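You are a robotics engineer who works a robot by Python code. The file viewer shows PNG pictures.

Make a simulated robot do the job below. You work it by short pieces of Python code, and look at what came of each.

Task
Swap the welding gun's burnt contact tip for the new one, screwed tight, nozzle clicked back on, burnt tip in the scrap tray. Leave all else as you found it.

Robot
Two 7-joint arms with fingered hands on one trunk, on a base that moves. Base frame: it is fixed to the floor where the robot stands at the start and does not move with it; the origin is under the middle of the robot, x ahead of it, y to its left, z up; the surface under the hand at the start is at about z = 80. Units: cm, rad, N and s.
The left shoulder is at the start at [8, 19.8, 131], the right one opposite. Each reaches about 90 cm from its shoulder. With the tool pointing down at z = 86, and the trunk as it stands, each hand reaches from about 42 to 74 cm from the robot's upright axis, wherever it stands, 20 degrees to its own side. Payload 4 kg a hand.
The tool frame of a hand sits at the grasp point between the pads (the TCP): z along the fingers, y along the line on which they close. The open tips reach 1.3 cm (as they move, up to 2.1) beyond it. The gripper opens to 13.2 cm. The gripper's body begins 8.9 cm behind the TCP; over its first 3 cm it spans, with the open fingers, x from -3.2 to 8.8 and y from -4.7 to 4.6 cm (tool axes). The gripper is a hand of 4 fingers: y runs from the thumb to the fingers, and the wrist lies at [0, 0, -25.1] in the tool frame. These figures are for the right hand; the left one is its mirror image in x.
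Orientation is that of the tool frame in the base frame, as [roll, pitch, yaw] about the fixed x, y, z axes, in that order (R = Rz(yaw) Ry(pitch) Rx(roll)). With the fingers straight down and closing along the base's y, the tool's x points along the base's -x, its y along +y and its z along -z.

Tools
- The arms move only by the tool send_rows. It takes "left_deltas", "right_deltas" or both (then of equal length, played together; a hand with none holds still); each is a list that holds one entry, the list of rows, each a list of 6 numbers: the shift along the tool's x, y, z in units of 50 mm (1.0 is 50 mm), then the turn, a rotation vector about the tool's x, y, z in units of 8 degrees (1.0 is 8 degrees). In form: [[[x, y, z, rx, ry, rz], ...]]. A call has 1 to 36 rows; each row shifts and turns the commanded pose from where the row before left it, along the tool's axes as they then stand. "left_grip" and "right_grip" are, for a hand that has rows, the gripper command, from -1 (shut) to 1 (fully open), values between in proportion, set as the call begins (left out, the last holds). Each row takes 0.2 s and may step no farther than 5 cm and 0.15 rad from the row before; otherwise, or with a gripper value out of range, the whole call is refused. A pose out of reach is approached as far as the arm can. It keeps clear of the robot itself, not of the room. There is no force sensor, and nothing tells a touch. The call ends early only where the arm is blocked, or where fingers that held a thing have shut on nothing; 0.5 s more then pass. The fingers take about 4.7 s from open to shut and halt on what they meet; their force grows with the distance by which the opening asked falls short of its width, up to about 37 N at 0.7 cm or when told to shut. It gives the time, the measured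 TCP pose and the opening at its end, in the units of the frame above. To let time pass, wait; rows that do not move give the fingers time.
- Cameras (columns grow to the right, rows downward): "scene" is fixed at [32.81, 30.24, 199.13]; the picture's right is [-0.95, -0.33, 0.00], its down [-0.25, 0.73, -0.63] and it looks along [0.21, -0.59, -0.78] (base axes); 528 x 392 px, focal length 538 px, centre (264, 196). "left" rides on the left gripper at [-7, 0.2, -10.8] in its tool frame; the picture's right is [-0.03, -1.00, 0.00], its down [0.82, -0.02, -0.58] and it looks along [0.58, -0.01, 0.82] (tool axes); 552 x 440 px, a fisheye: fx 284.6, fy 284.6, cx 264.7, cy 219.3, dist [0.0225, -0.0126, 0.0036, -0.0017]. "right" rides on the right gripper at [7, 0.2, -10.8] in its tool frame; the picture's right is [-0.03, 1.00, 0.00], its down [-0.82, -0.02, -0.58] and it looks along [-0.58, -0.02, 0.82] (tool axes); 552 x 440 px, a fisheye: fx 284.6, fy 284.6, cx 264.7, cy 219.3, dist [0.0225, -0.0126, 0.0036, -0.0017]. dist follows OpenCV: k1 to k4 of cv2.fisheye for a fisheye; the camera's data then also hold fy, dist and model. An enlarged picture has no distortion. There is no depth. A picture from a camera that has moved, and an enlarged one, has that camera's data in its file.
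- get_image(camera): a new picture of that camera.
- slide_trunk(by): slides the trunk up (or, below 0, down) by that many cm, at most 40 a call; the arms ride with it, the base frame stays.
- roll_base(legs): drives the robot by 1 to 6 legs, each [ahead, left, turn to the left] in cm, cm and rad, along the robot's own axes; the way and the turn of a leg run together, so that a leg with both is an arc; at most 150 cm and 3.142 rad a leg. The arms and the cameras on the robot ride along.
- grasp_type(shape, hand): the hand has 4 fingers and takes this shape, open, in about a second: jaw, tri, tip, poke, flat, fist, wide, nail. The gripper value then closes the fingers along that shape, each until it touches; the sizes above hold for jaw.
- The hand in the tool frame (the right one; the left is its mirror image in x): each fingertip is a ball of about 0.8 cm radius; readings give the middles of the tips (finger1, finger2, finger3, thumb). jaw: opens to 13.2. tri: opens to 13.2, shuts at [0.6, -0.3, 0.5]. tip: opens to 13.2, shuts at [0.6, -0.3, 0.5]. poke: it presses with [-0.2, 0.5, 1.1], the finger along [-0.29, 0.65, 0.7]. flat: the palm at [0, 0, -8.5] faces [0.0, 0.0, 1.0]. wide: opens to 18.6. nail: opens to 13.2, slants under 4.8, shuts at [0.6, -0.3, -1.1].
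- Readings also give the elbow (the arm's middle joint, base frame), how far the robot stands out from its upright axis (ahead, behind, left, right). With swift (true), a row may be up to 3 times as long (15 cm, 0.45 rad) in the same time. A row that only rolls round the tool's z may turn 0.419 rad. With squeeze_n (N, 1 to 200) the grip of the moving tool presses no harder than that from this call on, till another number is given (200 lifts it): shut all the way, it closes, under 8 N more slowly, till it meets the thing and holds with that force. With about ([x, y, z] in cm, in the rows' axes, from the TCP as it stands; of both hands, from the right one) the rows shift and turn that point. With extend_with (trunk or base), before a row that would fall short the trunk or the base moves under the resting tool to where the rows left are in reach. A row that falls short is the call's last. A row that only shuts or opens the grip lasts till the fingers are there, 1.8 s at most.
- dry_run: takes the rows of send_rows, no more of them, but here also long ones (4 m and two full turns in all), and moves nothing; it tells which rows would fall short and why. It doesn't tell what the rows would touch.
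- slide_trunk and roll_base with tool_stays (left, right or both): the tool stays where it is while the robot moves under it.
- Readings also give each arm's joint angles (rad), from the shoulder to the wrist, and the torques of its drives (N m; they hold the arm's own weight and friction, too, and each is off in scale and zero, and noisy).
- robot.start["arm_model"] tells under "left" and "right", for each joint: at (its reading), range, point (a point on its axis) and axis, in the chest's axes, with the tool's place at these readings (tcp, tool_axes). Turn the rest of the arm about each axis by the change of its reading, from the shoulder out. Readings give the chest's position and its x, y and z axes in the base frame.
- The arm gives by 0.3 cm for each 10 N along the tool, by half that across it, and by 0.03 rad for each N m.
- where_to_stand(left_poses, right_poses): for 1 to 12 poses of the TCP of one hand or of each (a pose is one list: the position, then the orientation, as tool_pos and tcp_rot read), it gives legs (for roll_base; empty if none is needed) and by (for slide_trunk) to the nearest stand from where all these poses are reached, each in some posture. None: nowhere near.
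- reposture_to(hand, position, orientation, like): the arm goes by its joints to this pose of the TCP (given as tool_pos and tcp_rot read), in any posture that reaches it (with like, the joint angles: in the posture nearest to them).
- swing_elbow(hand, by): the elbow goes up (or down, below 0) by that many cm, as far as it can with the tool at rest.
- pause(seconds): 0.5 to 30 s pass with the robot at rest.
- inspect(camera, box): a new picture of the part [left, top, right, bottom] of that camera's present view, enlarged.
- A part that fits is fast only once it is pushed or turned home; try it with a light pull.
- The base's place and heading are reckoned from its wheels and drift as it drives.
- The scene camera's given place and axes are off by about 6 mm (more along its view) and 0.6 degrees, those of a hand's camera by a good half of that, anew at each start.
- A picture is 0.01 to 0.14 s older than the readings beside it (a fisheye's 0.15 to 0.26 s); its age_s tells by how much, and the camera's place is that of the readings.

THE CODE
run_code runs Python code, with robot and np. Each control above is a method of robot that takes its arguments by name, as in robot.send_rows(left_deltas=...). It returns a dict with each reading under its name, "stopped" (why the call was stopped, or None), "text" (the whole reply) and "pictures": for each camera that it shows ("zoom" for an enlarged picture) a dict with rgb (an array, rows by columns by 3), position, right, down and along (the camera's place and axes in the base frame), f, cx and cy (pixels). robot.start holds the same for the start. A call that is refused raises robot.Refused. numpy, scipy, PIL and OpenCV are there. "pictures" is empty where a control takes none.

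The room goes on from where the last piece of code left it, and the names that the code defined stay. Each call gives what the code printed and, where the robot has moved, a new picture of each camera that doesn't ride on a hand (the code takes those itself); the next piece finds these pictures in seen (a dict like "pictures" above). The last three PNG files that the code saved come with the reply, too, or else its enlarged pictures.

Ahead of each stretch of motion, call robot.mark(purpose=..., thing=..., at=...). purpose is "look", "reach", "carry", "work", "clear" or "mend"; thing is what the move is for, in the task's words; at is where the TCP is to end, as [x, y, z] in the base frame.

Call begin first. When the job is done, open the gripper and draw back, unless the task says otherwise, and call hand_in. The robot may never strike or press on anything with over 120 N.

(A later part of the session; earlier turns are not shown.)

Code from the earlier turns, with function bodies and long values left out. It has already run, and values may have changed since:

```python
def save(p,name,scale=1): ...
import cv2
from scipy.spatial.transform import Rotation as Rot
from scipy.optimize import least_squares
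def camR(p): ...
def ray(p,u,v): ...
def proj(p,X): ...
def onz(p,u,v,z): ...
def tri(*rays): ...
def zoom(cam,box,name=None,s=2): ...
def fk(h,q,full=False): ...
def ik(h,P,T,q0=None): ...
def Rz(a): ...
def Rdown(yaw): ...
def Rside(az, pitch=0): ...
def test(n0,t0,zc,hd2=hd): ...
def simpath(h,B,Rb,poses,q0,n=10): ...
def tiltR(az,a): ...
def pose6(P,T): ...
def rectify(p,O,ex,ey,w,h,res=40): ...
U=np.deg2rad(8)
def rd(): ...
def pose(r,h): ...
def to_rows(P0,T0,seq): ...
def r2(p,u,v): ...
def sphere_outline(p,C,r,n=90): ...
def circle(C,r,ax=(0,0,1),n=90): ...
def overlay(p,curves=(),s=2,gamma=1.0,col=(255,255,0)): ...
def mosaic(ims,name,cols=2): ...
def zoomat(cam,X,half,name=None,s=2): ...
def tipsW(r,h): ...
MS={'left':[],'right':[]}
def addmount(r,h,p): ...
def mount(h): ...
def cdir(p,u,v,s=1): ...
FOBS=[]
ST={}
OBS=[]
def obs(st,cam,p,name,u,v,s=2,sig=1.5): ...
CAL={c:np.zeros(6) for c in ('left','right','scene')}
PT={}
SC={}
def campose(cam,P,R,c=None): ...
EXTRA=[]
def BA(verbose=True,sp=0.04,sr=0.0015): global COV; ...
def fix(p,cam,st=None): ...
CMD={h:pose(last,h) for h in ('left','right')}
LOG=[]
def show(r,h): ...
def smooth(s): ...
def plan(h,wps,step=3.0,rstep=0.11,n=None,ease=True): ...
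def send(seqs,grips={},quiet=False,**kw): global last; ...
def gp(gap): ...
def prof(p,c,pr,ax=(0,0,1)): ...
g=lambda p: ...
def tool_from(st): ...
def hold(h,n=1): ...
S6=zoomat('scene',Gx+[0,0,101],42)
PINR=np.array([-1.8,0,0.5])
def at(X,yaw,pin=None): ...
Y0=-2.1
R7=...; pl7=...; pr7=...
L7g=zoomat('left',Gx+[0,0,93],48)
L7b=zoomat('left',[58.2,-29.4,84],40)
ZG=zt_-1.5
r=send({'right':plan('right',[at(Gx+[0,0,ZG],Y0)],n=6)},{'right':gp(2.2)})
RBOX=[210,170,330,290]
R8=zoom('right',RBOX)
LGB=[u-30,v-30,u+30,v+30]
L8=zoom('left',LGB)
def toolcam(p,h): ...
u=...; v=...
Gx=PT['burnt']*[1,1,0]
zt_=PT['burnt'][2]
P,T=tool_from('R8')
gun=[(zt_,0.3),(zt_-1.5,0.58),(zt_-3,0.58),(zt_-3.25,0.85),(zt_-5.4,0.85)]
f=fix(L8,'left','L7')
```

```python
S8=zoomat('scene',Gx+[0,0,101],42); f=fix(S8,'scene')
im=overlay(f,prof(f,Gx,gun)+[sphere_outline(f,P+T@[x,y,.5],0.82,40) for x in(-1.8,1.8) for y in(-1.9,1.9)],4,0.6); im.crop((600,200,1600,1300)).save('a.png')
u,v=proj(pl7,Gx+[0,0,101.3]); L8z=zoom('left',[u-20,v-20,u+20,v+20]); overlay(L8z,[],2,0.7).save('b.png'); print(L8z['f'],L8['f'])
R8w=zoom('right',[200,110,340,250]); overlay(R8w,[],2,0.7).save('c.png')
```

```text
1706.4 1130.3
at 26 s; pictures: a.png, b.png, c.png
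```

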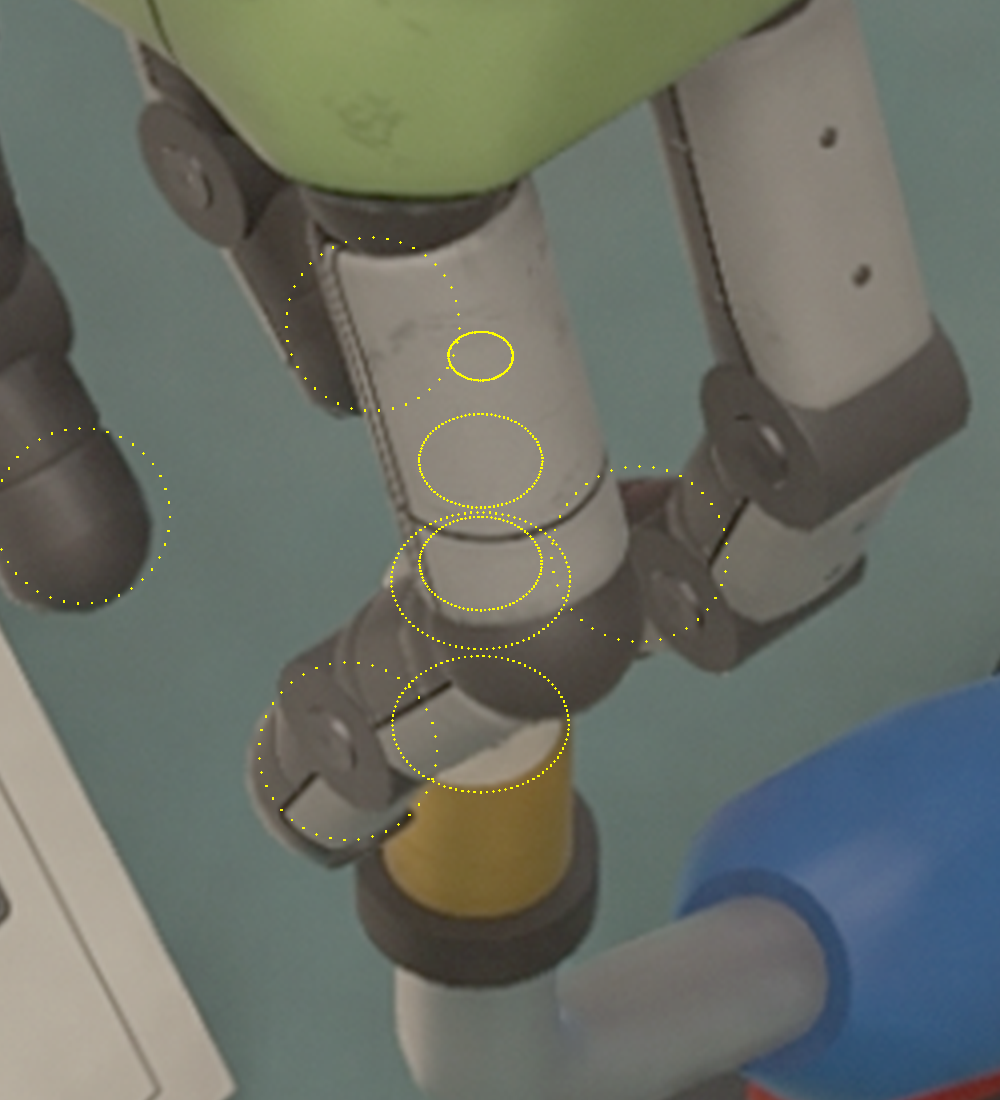

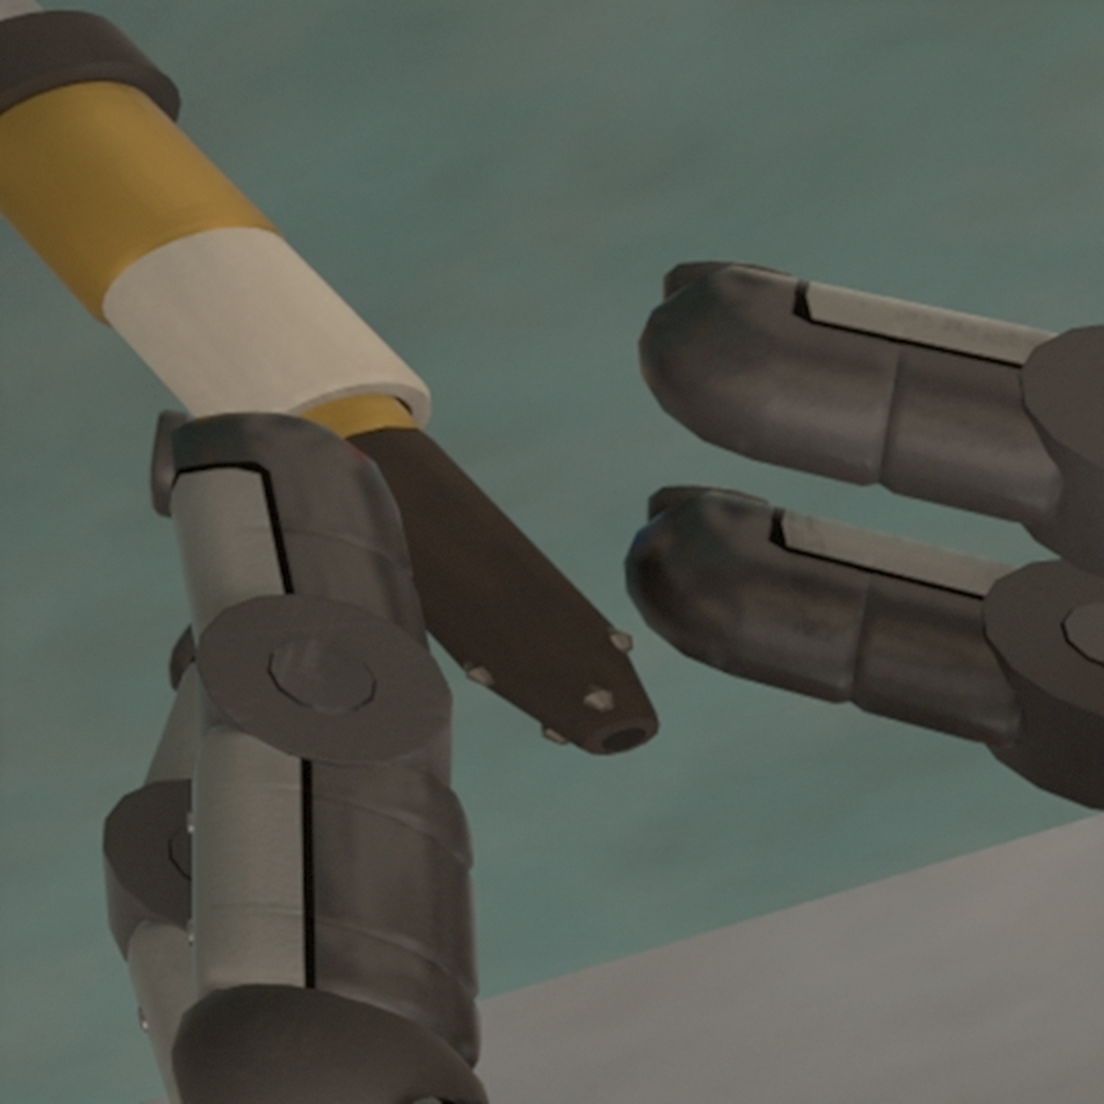

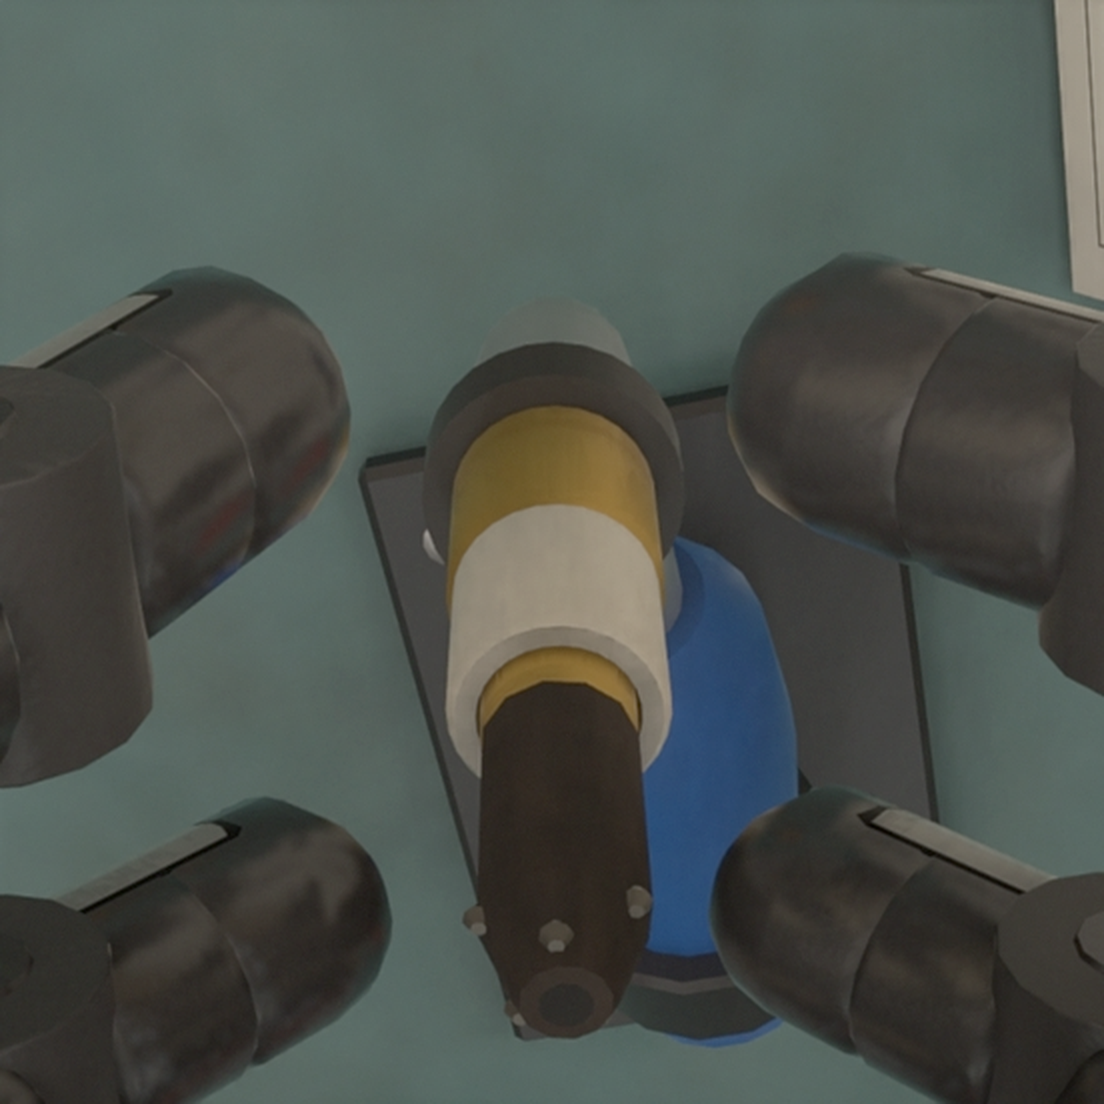

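```python
from scipy import ndimage as ndi
def snap(p,pts,s=2,w=3.0):
    a=(np.asarray(p['rgb'])/255.)**0.7
    gx=np.stack([ndi.gaussian_filter(a[...,c],1.0,order=(0,1)) for c in range(3)],-1); gy=np.stack([ndi.gaussian_filter(a[...,c],1.0,order=(1,0)) for c in range(3)],-1)
    Jxx,Jxy,Jyy=[ndi.gaussian_filter(x.sum(-1),2) for x in (gx*gx,gx*gy,gy*gy)]; mag=np.sqrt((gx*gx+gy*gy).sum(-1)); out=[]
    for u,v in pts:
        u=(u+.5)/s-.5;v=(v+.5)/s-.5; i,j=int(round(v)),int(round(u)); th=0.5*np.arctan2(2*Jxy[i,j],Jxx[i,j]-Jyy[i,j])
        t=np.linspace(-w,w,61); m=ndi.map_coordinates(mag,[v+t*np.sin(th),u+t*np.cos(th)],order=3); k=t[np.argmax(m)]
        out.append((u+k*np.cos(th),v+k*np.sin(th)))
    return np.array(out)
GP=dict(gx=58.58,gy=-48.49,zh=100.15,zc=95.65,rt=0.58,rb=0.9,rc=1.18,zcb=95.05)
GO=[]; TP={}
def gobs(st,cam,p,kind,pts,s=2,w=3.0):
    if st not in ST: ST[st]=(cam,np.array(p['position'],float),Rot.from_matrix(camR(p)).as_matrix())
    GO.append((st,kind,np.array([cdir(p,u,v) for u,v in snap(p,pts,s,w)])))
def BA2(verbose=True,sp=0.09,sr=0.002):
    names=sorted({o[1] for o in OBS if len({q[0] for q in OBS if q[1]==o[1]})>1}); sts=[s for s in ST if ST[s][0]!='scene']; gk=list(GP)
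    ob=[o for o in OBS if o[1] in names]
    X0=[PT[n] if n in PT else tri(*[(ST[o[0]][1],ST[o[0]][2]@o[2]) for o in ob if o[1]==n])[0] for n in names]
    x0=np.r_[CAL['left'],CAL['right'],CAL['scene'],0.8,np.ravel([SC.get(s,np.zeros(6)) for s in sts]),np.ravel(X0),[GP[k] for k in gk]]
    mo={h:mount(h) for h in MS}; a=19+6*len(sts); b=a+3*len(names); info=[]
    def un(x): return dict(left=x[:6],right=x[6:12],scene=x[12:18]),x[18],dict(zip(sts,x[19:a].reshape(-1,6))),dict(zip(names,x[a:b].reshape(-1,3))),dict(zip(gk,x[b:]))
    def f(x):
        cal,rad,sc,pt,g=un(x); res=[]; cp={}; tp={}; info.clear()
        cm={h:campose(h,*mo[h],cal[h]) for h in mo}
        for s,(cam,P,R) in ST.items():
            P,R=campose(cam,P,R,cal[cam])
            if s in sc:
                P,R=campose(cam,P,R,sc[s]); T=R@cm[cam][1].T; tp[s]=(P-T@cm[cam][0],T)
            cp[s]=(P,R)
        for s,n,d,sg in ob:
            P,R=cp[s]; e=R.T@(pt[n]-P); res.append((e/np.linalg.norm(e)-d)/sg)
        for s,k,D in GO:
            P,R=cp[s]; D=D@R.T; ax=np.array([g['gx'],g['gy'],0])
            if k[0]=='cyl':
                N=np.cross(D,[0,0,1]); e=np.abs(N@(ax-P))/np.linalg.norm(N,axis=1)-g[k[1]]; sg=0.025
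            elif k[0]=='circ':
                X=P+D*((g[k[2]]-P[2])/D[:,2])[:,None]; e=(np.linalg.norm((X-ax)[:,:2],axis=1)-g[k[1]])*np.abs(D[:,2]); sg=0.025
            else:
                C=tp[k[1]][0]+tp[k[1]][1]@np.array(k[2]); e=np.linalg.norm(np.cross(C-P,D),axis=1)-rad; sg=0.06
            res.append(e/sg); info.append((s,k,e))
        res.append([(np.linalg.norm(np.cross(C-cm[h][0],cm[h][1]@d))-rad)/0.07 for h,C,d in FOBS]); res.append([(rad-0.8)/0.03])
        for h in ('left','right'): res.append(cal[h]/np.r_[[0.35]*3,[0.006]*3])
        res.append(cal['scene']/np.r_[1.2,1.2,1.5,[0.012]*3])
        for s in sts: res.append(sc[s]/np.r_[[sp]*3,[sr]*3])
        for s in TP: res.append((tp[s][0]-TP[s])/0.09)
        res.append((pt['burnt'][:2]-[g['gx'],g['gy']])/0.03)
        for fn in EXTRA: res.append(fn(pt))
        return np.concatenate(res)
    s=least_squares(f,x0,loss='soft_l1',f_scale=2,x_scale='jac',max_nfev=12); f(s.x); cal,rad,sc,pt,g=un(s.x); CAL.update(cal); PT.update(pt); SC.update(sc); GP.update(g)
    if verbose:
        print('cost',s.cost,'rad',rad,{k:round(float(v),3) for k,v in g.items()})
        for c in cal: print(c,cal[c][:3],cal[c][3:]*1000)
        for n in ('burnt','new','k1','sa'): print(n,pt[n])
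        print('bad',[(o[0],o[1],round(float(np.linalg.norm(s.fun[3*i:3*i+3])),1)) for i,o in enumerate(ob) if np.linalg.norm(s.fun[3*i:3*i+3])>2.5])
        for i in info:
            if np.abs(i[2]).max()>0.04: print(i)
OBS[:]=[o for o in OBS if o[1] not in ('q1','spot') and o[:2]!=('L7','burnt')]
obs('L7','left',L8z,'burnt',623,736)
gobs('R8','right',R8w,('cyl','rt'),[(481,800),(480,850),(644,790),(648,850)])
gobs('R8','right',R8w,('circ','rt','zh'),[(500,710),(530,688),(565,682),(600,690),(625,715)])
gobs('R8','right',R8w,('circ','rb','zc'),[(462,460),(495,423),(550,406),(605,418),(640,452)])
gobs('R8','right',R8w,('circ','rc','zcb'),[(445,403),(480,366),(552,343),(620,360),(660,398)])
gobs('R8','right',R8w,('cyl','rb'),[(451,510),(657,505),(449,550),(660,540)])
gobs('R7','right',R7,('cyl','rt'),[(491,470),(490,510),(653,460),(655,490)])
gobs('R7','right',R7,('circ','rt','zh'),[(510,368),(540,346),(575,340),(610,349),(635,372)])
gobs('R7','right',R7,('circ','rb','zc'),[(472,152),(505,114),(565,95),(620,108),(655,140)])
gobs('R7','right',R7,('circ','rc','zcb'),[(455,94),(490,57),(565,34),(635,52),(675,90)])
gobs('L7','left',L8z,('cyl','rt'),[(450,464),(500,516),(550,568),(585,605),(440,645)])
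gobs('L7','left',L8z,('circ','rt','zh'),[(360,434),(385,428),(408,429)])
gobs('L7','left',L8z,('cyl','rb'),[(200,151),(240,193),(25,237),(70,288)])
gobs('L7','left',L8,('circ','rb','zc'),[(142,266),(165,243),(200,228),(232,227)])
gobs('L7','left',L8,('circ','rc','zcb'),[(95,226),(130,199),(170,183),(210,180)])
gobs('L7','left',L8z,('sph','R8',(-1.8,1.9,.5)),[(626,575),(636,608),(660,637),(700,660),(633,545)])
gobs('L7','left',L8z,('sph','R8',(1.8,1.9,.5)),[(640,352),(650,388),(675,418),(715,443),(648,320)])
gobs('L7','left',L8z,('sph','R8',(1.8,-1.9,.5)),[(250,412),(290,414),(325,427)])
sc4=lambda pts:[(u+600,v+200) for u,v in pts]
gobs('S','scene',S8,('sph','R8',(1.8,1.9,.5)),sc4([(150,525),(145,565),(120,598),(80,611),(40,605)]),s=4,w=2)
gobs('S','scene',S8,('sph','R8',(1.8,-1.9,.5)),sc4([(249,760),(256,728),(253,800)]),s=4,w=2)
gobs('S','scene',S8,('circ','rb','zc'),sc4([(395,878),(430,907),(478,917),(530,905),(562,875)]),s=4,w=2)
gobs('S','scene',S8,('circ','rc','zcb'),sc4([(375,942),(420,975),(478,987),(535,975),(582,938)]),s=4,w=2)
gobs('S','scene',S6,('cyl','rt'),[(508,320),(508,355),(570,320),(570,355)],w=2)
gobs('S','scene',S6,('circ','rt','zh'),[(520,398),(539,404),(558,398)],w=2)
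obs('R8','right',R8w,'c1',361,468,sig=3); obs('R7','right',R7,'c1',356,233,sig=3)
TP.update(L2=np.array([57.72,-48.42,107.63]),L3=np.array([56.95,-49.23,101.22]),L6=np.array([57.09,-49.27,110.67]),L7=np.array([59.97,-9.05,110.75]),R7=np.array([59.46,-46.74,106.51]),R8=np.array([59.42,-46.9,102.25]),L1=np.array([47.44,-43.82,108.62]),R1=np.array([47.69,-92.32,108.52]))
OBS[:]=[o for o in OBS if o[1]!='c1']
BA2()
Gx=np.array([GP['gx'],GP['gy'],0]); zt_=PT['burnt'][2]
for s in ('R7','R8'):
    P,T=tool_from(s); print(P,CMD['right'][0],'tip in tool',T.T@(PT['burnt']-P),'holder',T.T@(Gx+[0,0,GP['zh']]-P), Rot.from_matrix(T@CMD['right'][1].T).as_rotvec())
```

```text
cost 49.80755669907277 rad 0.8158152980847702 {'gx': 58.581, 'gy': -48.464, 'zh': 100.074, 'zc': 95.836, 'rt': 0.586, 'rb': 0.92, 'rc': 1.2, 'zcb': 95.051}
left [-0.02  -0.311 -0.375] [-0.104 -2.646 -6.611]
right [-0.168  0.332  0.069] [-1.765 -3.114 -0.3  ]
scene [0.432 0.369 0.625] [-3.702 -5.691  7.026]
burnt [ 58.568 -48.472 103.077]
new [ 58.007 -29.199  85.93 ]
k1 [ 56.822 -25.106  82.872]
sa [ 49.753 -63.935  80.671]
bad []
('L7', ('sph', 'R8', (-1.8, 1.9, 0.5)), array([-0.037, -0.005,  0.022,  0.043, -0.071]))
('L7', ('sph', 'R8', (1.8, 1.9, 0.5)), array([-0.045, -0.027, -0.01 ,  0.008, -0.058]))
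('L7', ('sph', 'R8', (1.8, -1.9, 0.5)), array([-0.075, -0.059, -0.049]))
('S', ('sph', 'R8', (1.8, 1.9, 0.5)), array([-0.067,  0.016,  0.09 ,  0.129,  0.111]))
('S', ('sph', 'R8', (1.8, -1.9, 0.5)), array([-0.028, -0.108,  0.054]))
[ 59.493 -46.739 106.371] [ 59.486 -46.948 102.155] tip in tool [-1.957  0.079  3.297] holder [-1.937  0.091  6.301] [-0.001  0.002  0.001]
[ 59.33  -46.968 102.446] [ 59.486 -46.948 102.155] tip in tool [-1.684  0.098 -0.629] holder [-1.666  0.115  2.374] [0.    0.004 0.001]
at 26 s; pictures: none, as the robot has not moved
```

```python
for p in (R7,R8,R8w): print(p['position'],p['along'],p['f'],p['cx'],p['cy'],p['age_s'])
print(campose('right',*mount('right')))
def fit_tool(st,sigcyl=0.005):
    Pc,Rc=campose('right',*mount('right')); _,T=tool_from(st)
    def f(x):
        P=x+T@Pc; R=T@Rc; res=[]; g=GP
        for s,k,D in GO:
            if s!=st: continue
            D=D@R.T
            if k[0]=='cyl':
                N=np.cross(D,[0,0,1]); e=(np.abs(N@(Gx-P))/np.linalg.norm(N,axis=1)-g[k[1]])
            else:
                X=P+D*((g[k[2]]-P[2])/D[:,2])[:,None]; e=(np.linalg.norm((X-Gx)[:,:2],axis=1)-g[k[1]])*np.abs(D[:,2])
            res.append(e)
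        for s,n,d,sg in OBS:
            if s==st and n=='burnt': res.append(np.cross(PT[n]-P,R@d))
        return np.concatenate(res)
    s=least_squares(f,tool_from(st)[0]); print(st,s.x,s.fun)
fit_tool('R7');fit_tool('R8')
for h,c,r in LOG[-3:]:
    if h=='right':
        p,t=fk(h,r[h+'_joint angles']); A=np.array(r['chest axes']).T; print(c[0],r['right_tool_pos'],np.array(r['chest position'])+A@p,p)
pr8=robot.get_image(camera='right')['pictures']['right']; save(pr8,'a.png',2)
```

```text
[ 63.05 -40.86 117.28] [-0.304 -0.492 -0.816] 1252.8 260.0 399.1 0.201
[ 63.09 -41.06 112.94] [-0.306 -0.49  -0.816] 1265.7 250.7 225.3 0.213
[ 63.09 -41.06 112.94] [-0.306 -0.49  -0.816] 1047.2 254.1 433.9 0.213
(array([  6.656,  -0.022, -10.904]), array([[-0.026, -0.816, -0.578],
       [ 1.   , -0.02 , -0.017],
       [ 0.002, -0.578,  0.816]]))
R7 [ 59.474 -46.77  106.287] [ 0.001  0.003  0.005  0.003  0.002  0.001 -0.003 -0.004 -0.003  0.    -0.001  0.002  0.001  0.002 -0.005 -0.003  0.005 -0.    -0.001  0.005  0.002
 -0.003]
R8 [ 59.33  -46.972 102.434] [-0.001 -0.002  0.004  0.004  0.     0.    -0.003 -0.004 -0.005  0.002 -0.001 -0.002 -0.001 -0.002 -0.002  0.     0.003 -0.001  0.006  0.007  0.002
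  0.005  0.001  0.005 -0.005  0.002]
[ 59.516 -46.914 106.3  ] [59.46, -46.74, 106.51] [ 59.44  -46.751 106.614] [ 50.522  -4.207 -34.048]
[ 59.486 -46.948 102.155] [59.42, -46.9, 102.25] [ 59.385 -46.863 102.326] [ 50.478  -4.316 -38.331]
at 26 s; pictures: a.png
```

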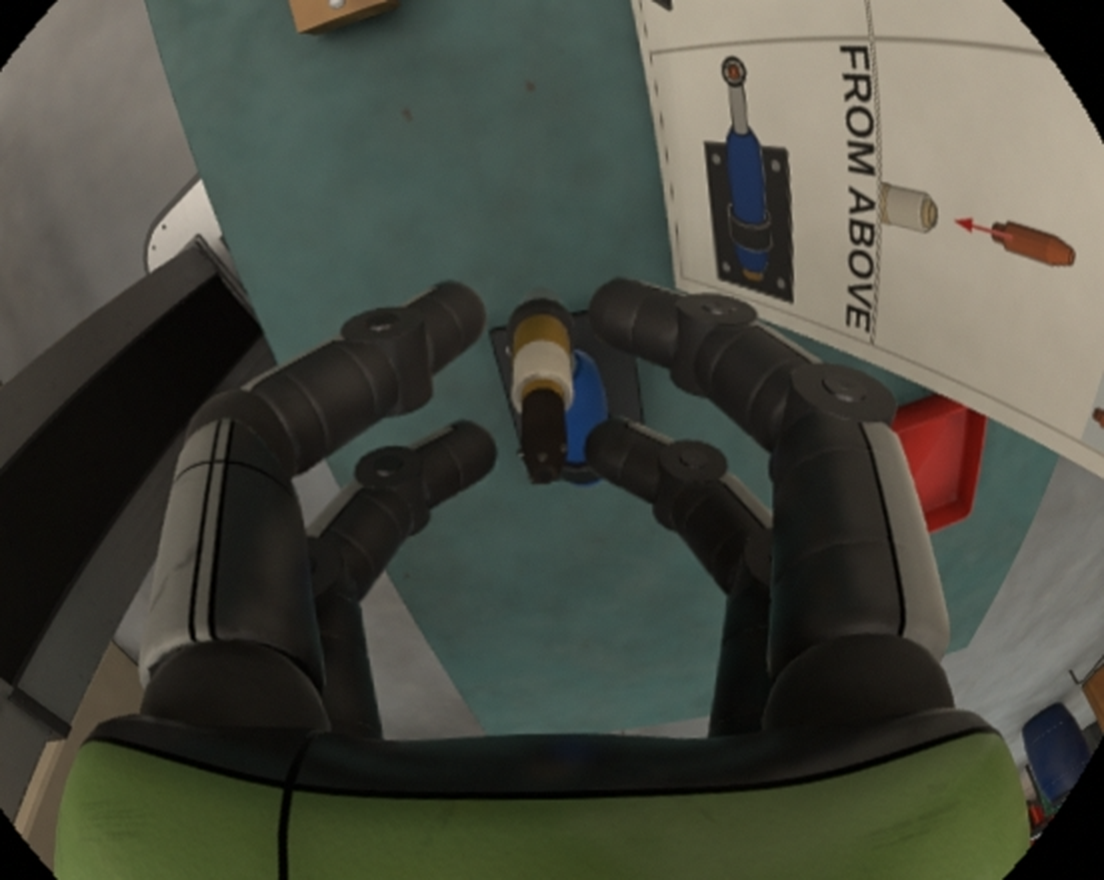

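```python
def gray(p): return cv2.cvtColor(np.asarray(p['rgb']).astype(np.uint8),cv2.COLOR_RGB2GRAY)
def track(p1,p2,mask=None):
    a,b=gray(p1),gray(p2); c=cv2.goodFeaturesToTrack(a,300,0.01,6,mask=mask)
    c2,st,_=cv2.calcOpticalFlowPyrLK(a,b,c,None,winSize=(13,13),maxLevel=3); c3,st2,_=cv2.calcOpticalFlowPyrLK(b,a,c2,None,winSize=(13,13),maxLevel=3)
    ok=(st[:,0]==1)&(st2[:,0]==1)&(np.linalg.norm(c3-c,axis=2)[:,0]<0.3); return c[ok,0],c2[ok,0]
m=np.zeros((440,552),np.uint8); m[5:135,40:520]=1; m[135:250,465:545]=1; m[135:340,5:60]=1; m[280:360,200:360]=1; m[250:350,485:545]=1
a,b=track(pr7,pr8,m); print(len(a))
A=np.array([cdir(pr7,*x) for x in a]); Bq=np.array([cdir(pr8,*x) for x in b])
Pc,Rc=campose('right',*mount('right')); A=A@Rc.T; Bq=Bq@Rc.T
def f(x):
    t=np.r_[x[3:],4.27]; B2=Bq@Rot.from_rotvec(x[:3]).as_matrix().T; N=np.cross(A,t); N/=np.linalg.norm(N,axis=1)[:,None]
    return (N*B2).sum(1)*284
s=least_squares(f,np.zeros(5),loss='cauchy',f_scale=0.2); print(s.x[:3]*1000,s.x[3:],np.median(np.abs(s.fun)), np.sqrt(np.diag(np.linalg.inv(s.jac.T@s.jac)))*0.2)
Rrel=Rot.from_rotvec(s.x[:3]).as_matrix(); t=np.r_[s.x[3:],4.27]
for nm,o7,o8 in [('top',(R7,574,620),(R8,571,615)),('c1',(R7,356,233),(R8w,361,468)),('ca',(R7,530,878),(R8,512,656)),('collar',(R7,565,34),(R8w,552,343)),('signcorner',(pr7,663,271),(pr8,675,289)),('blk',(pr7,324,40),(pr8,299,32)),('topwide',(pr7,541,392),(pr8,543,473))]:
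    X,e=tri((Pc,Rc@cdir(*o7,2)),(Pc+t,Rrel@Rc@cdir(*o8,2))); print(nm,X,e,'z',106.45-X[2])
```

```text
80
[-0.795 -0.333 -0.26 ] [-0.243 -0.028] 0.13900851238261294 [0.002 0.001 0.    0.014 0.057]
top [-2.907  0.091  4.846] [0.005, 0.005] z 101.60428360901547
c1 [-11.153  -3.534  32.048] [0.03, 0.03] z 74.4015961449048
ca [-24.571  -0.721  30.33 ] [0.011, 0.011] z 76.12023238834126
collar [-1.553  0.154 13.81 ] [0.002, 0.002] z 92.63978448641842
signcorner [-6.467  9.148 28.29 ] [0.057, 0.057] z 78.16011237308187
blk [ 10.993 -12.865  26.586] [0.011, 0.011] z 79.86436797151153
topwide [-2.244  0.042  4.142] [0.012, 0.012] z 102.30799308530891
at 26 s; pictures: none, as the robot has not moved
```

```python
last=r=robot.pause(seconds=0.5); show(r,'right')
R9=zoom('right',[200,120,340,260]); addmount(r,'right',R9); overlay(R9,[],2,0.7).save('a.png')
u,v=proj(pl7,Gx+[0,0,101.3]); LZB=[u-20,v-20,u+20,v+20]; L9=zoom('left',LZB); overlay(L9,[],2,0.7).save('b.png')
for k in ('R8','L3','L6'): TP.pop(k)
c,P,R=ST['R8']; ST['R8']=(c,P+[0,0,0.4],R)
GO[:]=[g for g in GO if not (g[0]=='S' and g[1][0]=='sph')]
```

```text
right t 26.3 stop None P [ 59.43 -46.89 102.29] dP [-0.056  0.058  0.135] dR [-0.001  0.002  0.   ] gap 2.17
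   tips [[1.8, 1.86, 0.51], [-1.78, 1.86, 0.52], [-1.78, -1.93, 0.52], [1.79, -1.88, 0.45]]
   q [-0.344, 0.01, 0.981, 1.021, 1.997, 2.697, 2.859] tau [0.27, 12.7, 12.64, 6.41, -0.02, 0.11, -0.09] chest [9.05, -42.02, 140.78]
at 26 s; pictures: scene, a.png, b.png
```

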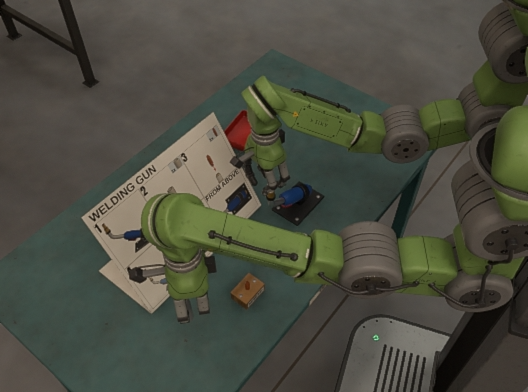

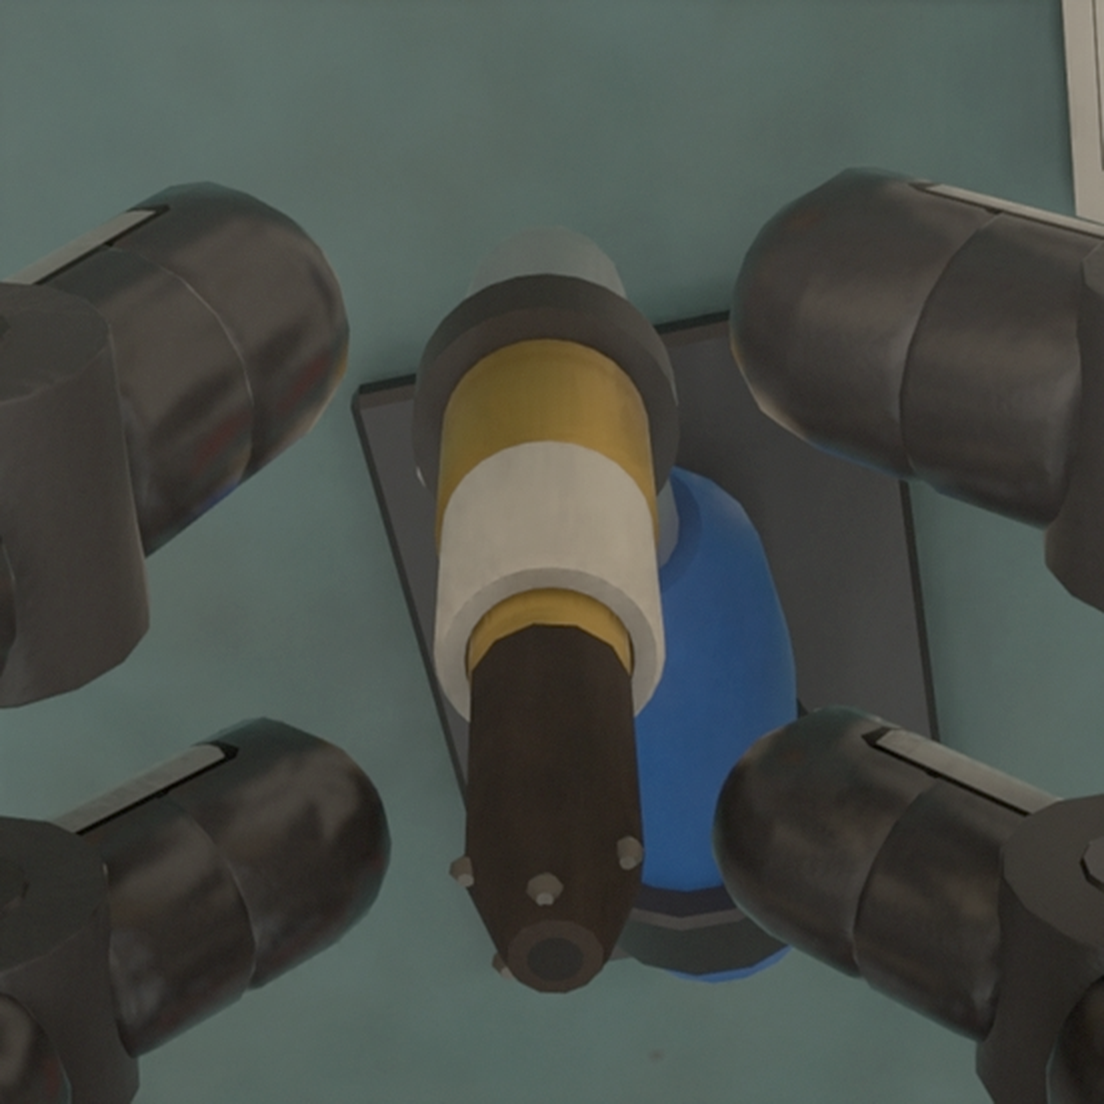

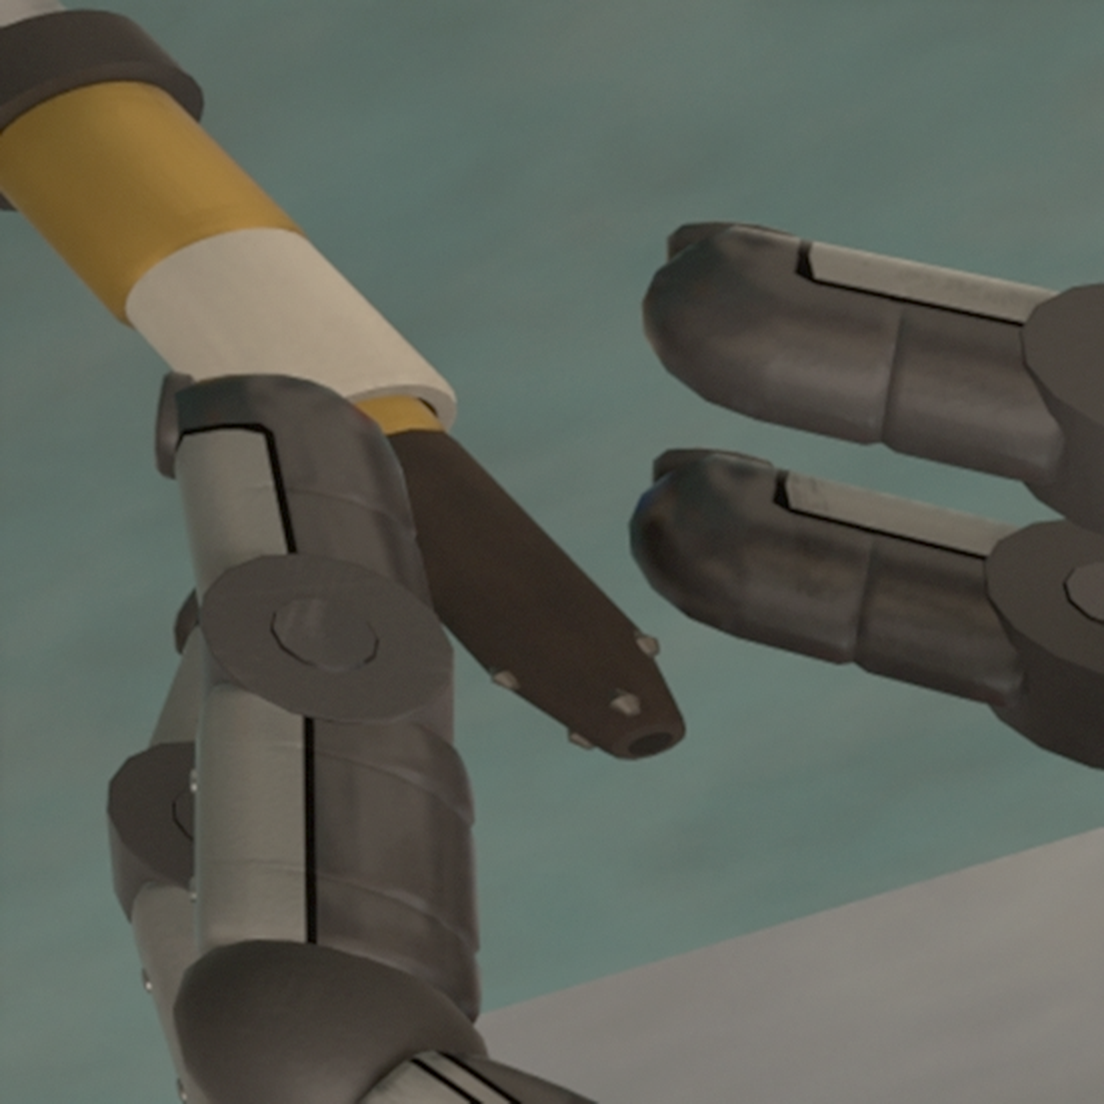

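```python
obs('R9','right',R9,'burnt',556,957); TP['R9']=np.array([59.425,-46.895,102.27])
gobs('R9','right',R9,('cyl','rt'),[(469,750),(467,810),(637,750),(640,810)])
gobs('R9','right',R9,('circ','rt','zh'),[(488,653),(520,630),(555,624),(592,633),(618,658)])
gobs('R9','right',R9,('circ','rb','zc'),[(454,394),(488,356),(543,340),(600,353),(634,386)])
gobs('R9','right',R9,('circ','rc','zcb'),[(436,335),(472,297),(545,274),(613,292),(654,330)])
gobs('R9','right',R9,('cyl','rb'),[(441,445),(651,440),(439,485),(654,480)])
gobs('L7','left',L9,('sph','R9',(-1.8,1.9,.5)),[(630,536),(640,569),(664,598),(704,621),(637,506)])
gobs('L7','left',L9,('sph','R9',(1.8,1.9,.5)),[(643,312),(653,348),(679,378),(718,402),(651,280)])
gobs('L7','left',L9,('sph','R9',(1.8,-1.9,.5)),[(254,374),(294,376),(329,389)])
BA2()
Gx=np.array([GP['gx'],GP['gy'],0]); zt_=PT['burnt'][2]
for s in ('R7','R9'):
    P,T=tool_from(s); print(P,CMD['right'][0],'tip in tool',T.T@(PT['burnt']-P),'holder',T.T@(Gx+[0,0,GP['zh']]-P), Rot.from_matrix(T@CMD['right'][1].T).as_rotvec())
```

```text
cost 33.29936382712968 rad 0.8161513298047816 {'gx': 58.576, 'gy': -48.463, 'zh': 100.17, 'zc': 95.94, 'rt': 0.587, 'rb': 0.922, 'rc': 1.202, 'zcb': 95.156}
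left [-0.045 -0.311 -0.393] [-0.532 -1.278 -6.146]
right [-0.183  0.305  0.056] [-3.386 -2.565 -0.417]
scene [0.43  0.555 0.645] [-1.868 -5.624  6.077]
burnt [ 58.566 -48.47  103.168]
new [ 57.991 -29.242  85.98 ]
k1 [ 56.804 -25.156  82.921]
sa [ 49.757 -63.971  80.773]
bad []
('L7', ('sph', 'R8', (-1.8, 1.9, 0.5)), array([-0.007,  0.016,  0.033,  0.041, -0.036]))
('L7', ('sph', 'R8', (1.8, -1.9, 0.5)), array([-0.054, -0.051, -0.053]))
('L7', ('sph', 'R9', (1.8, 1.9, 0.5)), array([ 0.013, -0.015, -0.034, -0.055,  0.032]))
[ 59.489 -46.74  106.444] [ 59.486 -46.948 102.155] tip in tool [-1.953  0.077  3.28 ] holder [-1.936  0.085  6.277] [-0.001  0.002  0.002]
[ 59.416 -46.973 102.284] [ 59.486 -46.948 102.155] tip in tool [-1.722  0.021 -0.883] holder [-1.709  0.032  2.115] [ 0.001  0.002 -0.   ]
at 26 s; pictures: none, as the robot has not moved
```

```python
CMD['right']=(tool_from('R9')[0],CMD['right'][1]); ZG=zt_-1.5
r=send({'right':[at(Gx+[0,0,ZG],Y0)]*7},{'right':-1})
RB=[200,120,340,260]
def look(name='a.png',extra=()):
    a=zoom('right',RB); b=zoom('left',LZB); c=zoom('scene',[227,153,315,218])
    ci=overlay(c,[],2.8,0.65).crop((463,200,1015,752))
    mosaic([overlay(a,[],1,0.65),overlay(b,[],1,0.65),ci],name,3); return a,b,c
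V0=look('a.png')
def spin(h,dyaw,dz,rate=0.14,pin=None,grip=None,still=1,**kw):
    global last
    pin=PINR if pin is None else pin
    n=max(2,int(np.ceil(abs(dyaw)/rate))+1); w=np.ones(n); w[0]=w[-1]=0.5; w/=w.sum()
    rows=[[0,0,float(-dz*k/5),0,0,float(-dyaw*k/U)] for k in w]+[[0.]*6]*still
    a={h+'_deltas':[rows],'about':list(map(float,pin))}
    if kw.pop('dry',False): return robot.dry_run(**a)
    if grip is not None: a[h+'_grip']=float(grip)
    r=robot.send_rows(**a,**kw); last=r
    P,T=CMD[h]; T2=Rz(dyaw)@T; CMD[h]=(P+T@pin-T2@pin+[0,0,dz],T2); LOG.append((h,CMD[h],r)); show(r,h)
    if r['stopped']: print(r['text'])
    return r
robot.mark(purpose='work',thing='burnt contact tip',at=list(map(float,at(Gx+[0,0,ZG],3.5)[0])))
r=spin('right',1.6,0.03); yaw=Y0+1.6
V1=look('b.png')
```

```text
right t 28.2 stop None P [ 59.54 -47.02 102.08] dP [ 0.055 -0.111 -0.088] dR [-0.001  0.002  0.   ] gap 0.33
   tips [[1.78, 0.77, 0.43], [-1.88, 1.23, 0.61], [-1.76, -1.15, 0.43], [1.77, -0.58, 0.42]]
   q [-0.344, 0.014, 0.97, 1.026, 2.002, 2.691, 2.864] tau [0.32, 11.96, 12.02, 5.97, -0.01, 0.16, -0.11] chest [9.06, -42.02, 140.78]
right t 31.3 stop None P [ 57.01 -47.67 102.26] dP [ 0.014 -0.07   0.062] dR [ 0.003 -0.     0.002] gap 0.19
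   tips [[1.81, 0.73, 0.45], [-1.82, 1.2, 0.62], [-1.83, -1.15, 0.44], [1.78, -0.59, 0.56]]
   q [-0.347, -0.223, 1.307, 0.845, 2.164, 2.492, 1.431] tau [0.81, 10.51, 12.43, 6.19, -0.3, 0.09, -0.02] chest [9.0, -42.0, 141.22]
at 31 s; pictures: scene, a.png, b.png
```

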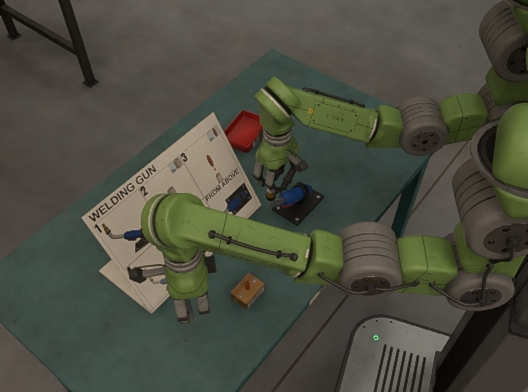

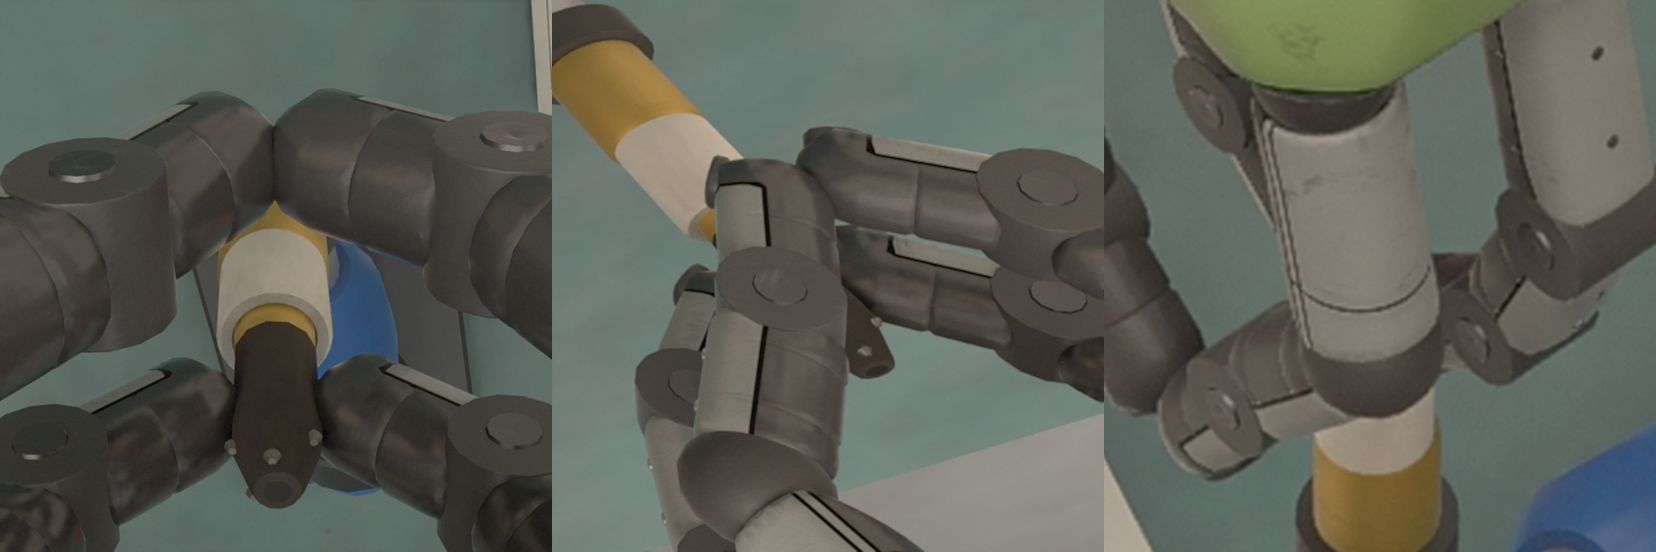

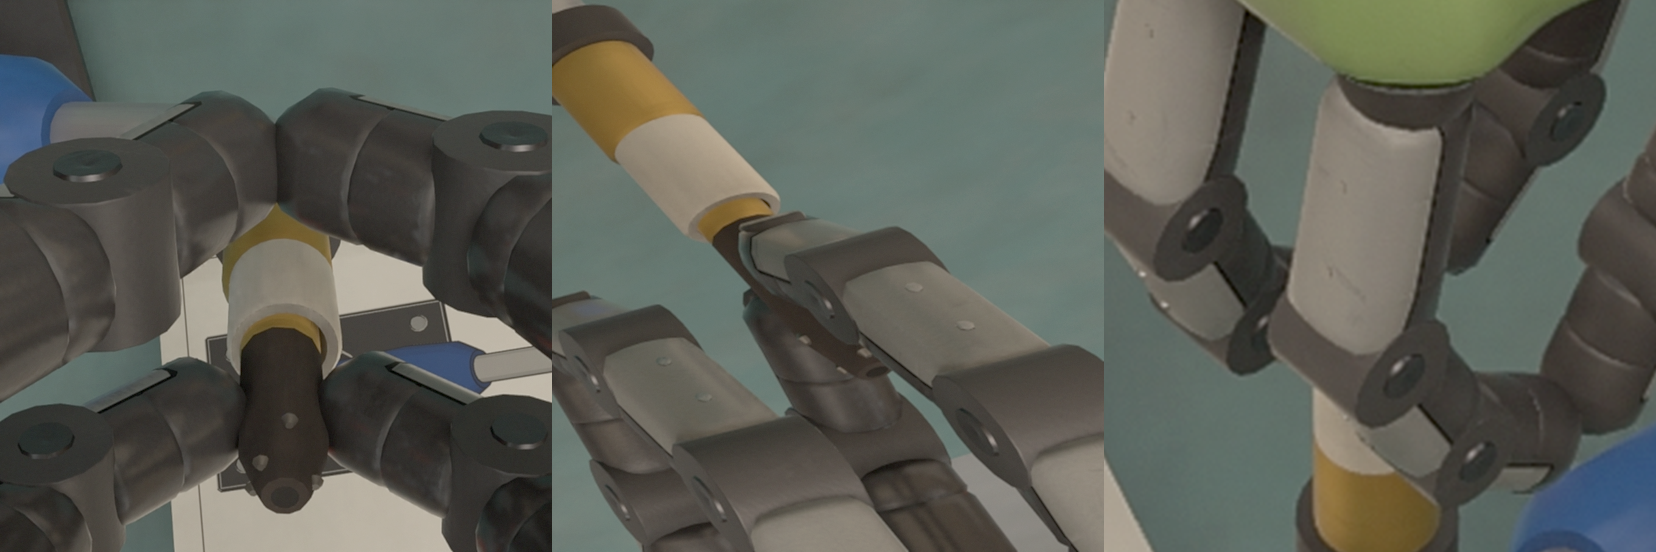

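```python
r=send({'right':hold('right',1)},{'right':-1},squeeze_n=200)
V2=look('a.png')
print(np.abs(np.asarray(V2[0]['rgb']).astype(float)-V1[0]['rgb']).mean())
save(robot.get_image(camera='right')['pictures']['right'],'b.png',2)
```

```text
right t 31.5 stop None P [ 57.02 -47.66 102.26] dP [ 0.024 -0.06   0.062] dR [ 0.003 -0.     0.   ] gap 0.19
   tips [[1.81, 0.73, 0.45], [-1.82, 1.2, 0.62], [-1.83, -1.15, 0.44], [1.78, -0.59, 0.56]]
   q [-0.347, -0.223, 1.307, 0.845, 2.164, 2.492, 1.431] tau [0.1, 10.38, 12.48, 6.44, -0.14, 0.16, -0.05] chest [9.01, -41.98, 141.22]
6.072172775327312
at 32 s; pictures: scene, a.png, b.png
```

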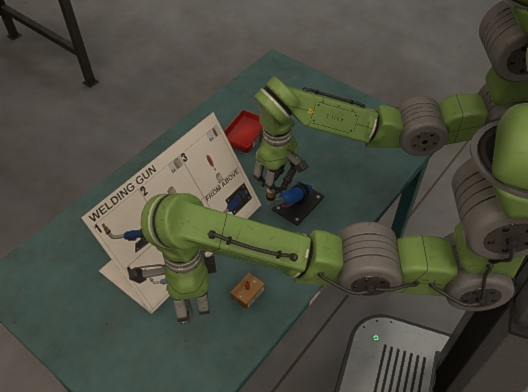

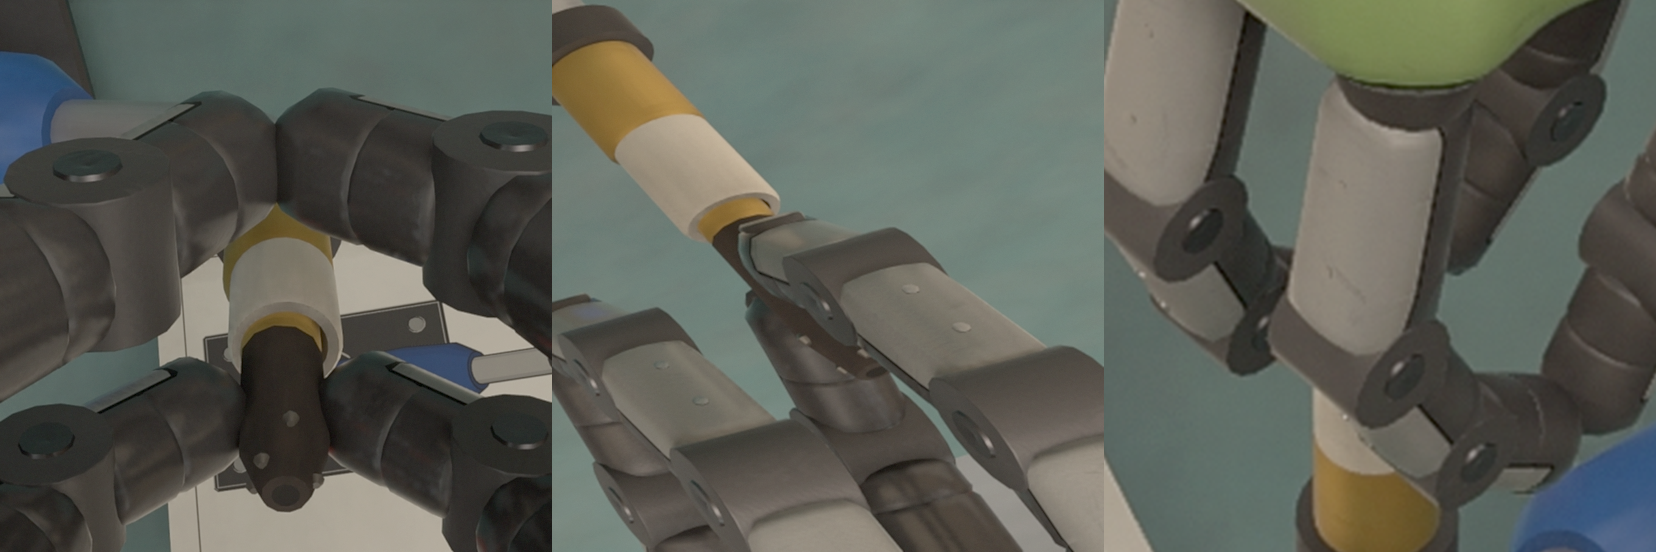

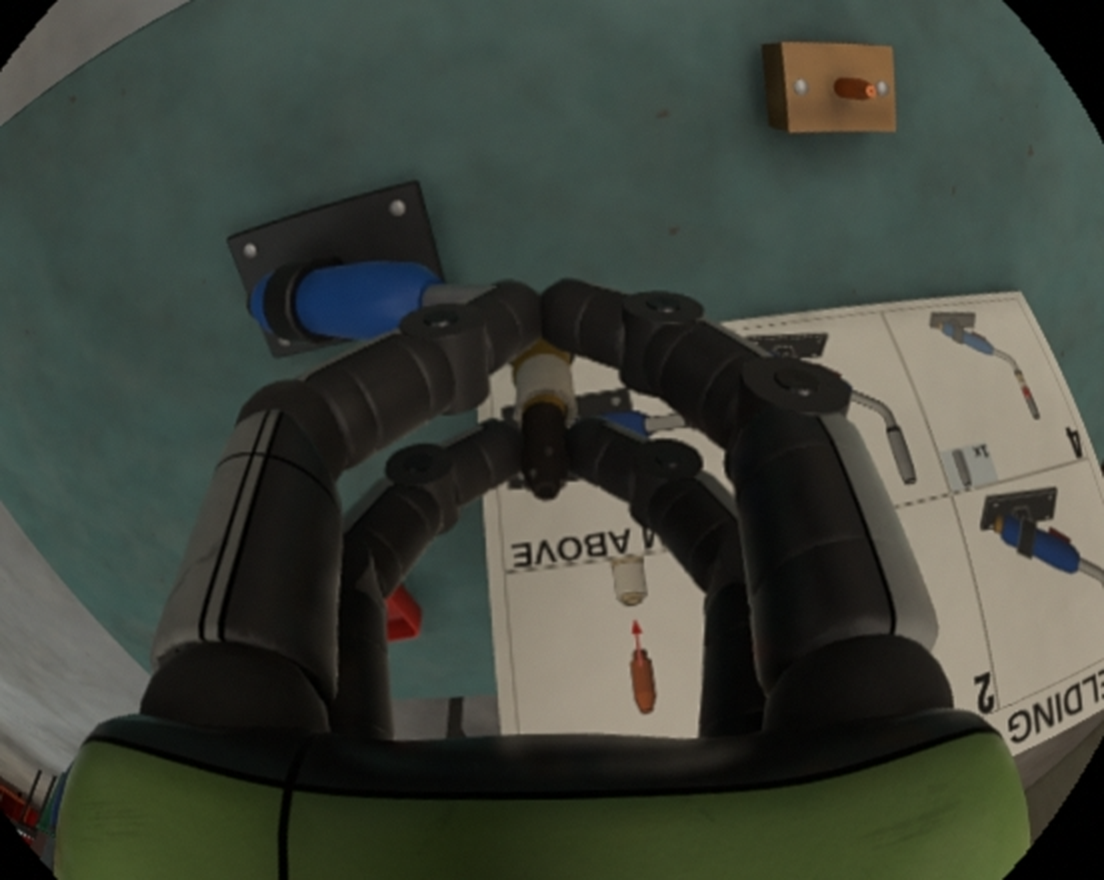

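```python
FAR=np.array([-1.8,0,0.5]); NEAR=np.array([1.8,0,0.5])
Y0=-2.0
n=19; ss=smooth(np.linspace(0,1,n+1)[1:])
seq=[at(Gx+[0,0,ZG],yaw+(Y0-yaw)*s,FAR+(NEAR-FAR)*s) for s in ss]
more=[at(Gx+[0,0,ZG],y,NEAR) for y in np.linspace(Y0,3.5,12)]
d=robot.dry_run(right_deltas=[to_rows(*CMD['right'],seq+more)]); print(d['text'])
if d['text'].startswith('every'):
    robot.mark(purpose='mend',thing='burnt contact tip',at=list(map(float,seq[-1][0])))
    last=r=robot.grasp_type(shape='tri',hand='right'); show(r,'right')
    if r['right_finger_gap']>3:
        PINR=NEAR; r=send({'right':seq+[seq[-1]]},{'right':gp(2.2)}); yaw=Y0
        RB=[210,95,330,215]
        R10=zoom('right',RB); addmount(r,'right',R10); overlay(R10,[],2,0.7).save('a.png')
        L10=zoom('left',LZB); overlay(L10,[],2,0.7).save('b.png')
```

```text
every row is in reach
right fingertips at the last pose, as now bent (base frame): [[58.8, -49.1, 101.6], [55.6, -50.9, 101.5], [54.8, -48.7, 101.6], [58.3, -47.9, 101.6]]
right t 32.4 stop None P [ 57.01 -47.68 102.21] dP [ 0.014 -0.08   0.012] dR [-0.001  0.001 -0.003] gap 12.13
   tips [[1.79, 7.09, 0.64], [-1.78, 7.08, 0.68], [-1.72, -7.15, 0.65], [1.77, -7.07, 0.63]]
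   q [-0.347, -0.222, 1.304, 0.845, 2.164, 2.491, 1.433] tau [-0.12, 11.1, 12.45, 6.35, 0.06, 0.05, 0.02] chest [8.98, -42.02, 141.22]
right t 36.9 stop None P [ 57.85 -50.18 102.16] dP [ 0.023 -0.08  -0.008] dR [0.    0.005 0.001] gap 2.29
   tips [[1.72, 1.93, 0.46], [-1.81, 1.84, 0.49], [-1.75, -1.76, 0.55], [1.76, -1.86, 0.5]]
   q [-0.286, -0.093, 1.002, 1.121, 1.936, 2.765, 2.641] tau [0.05, 10.76, 12.23, 6.08, -0.03, 0.11, -0.07] chest [9.0, -42.02, 141.22]
at 37 s; pictures: scene, a.png, b.png
```

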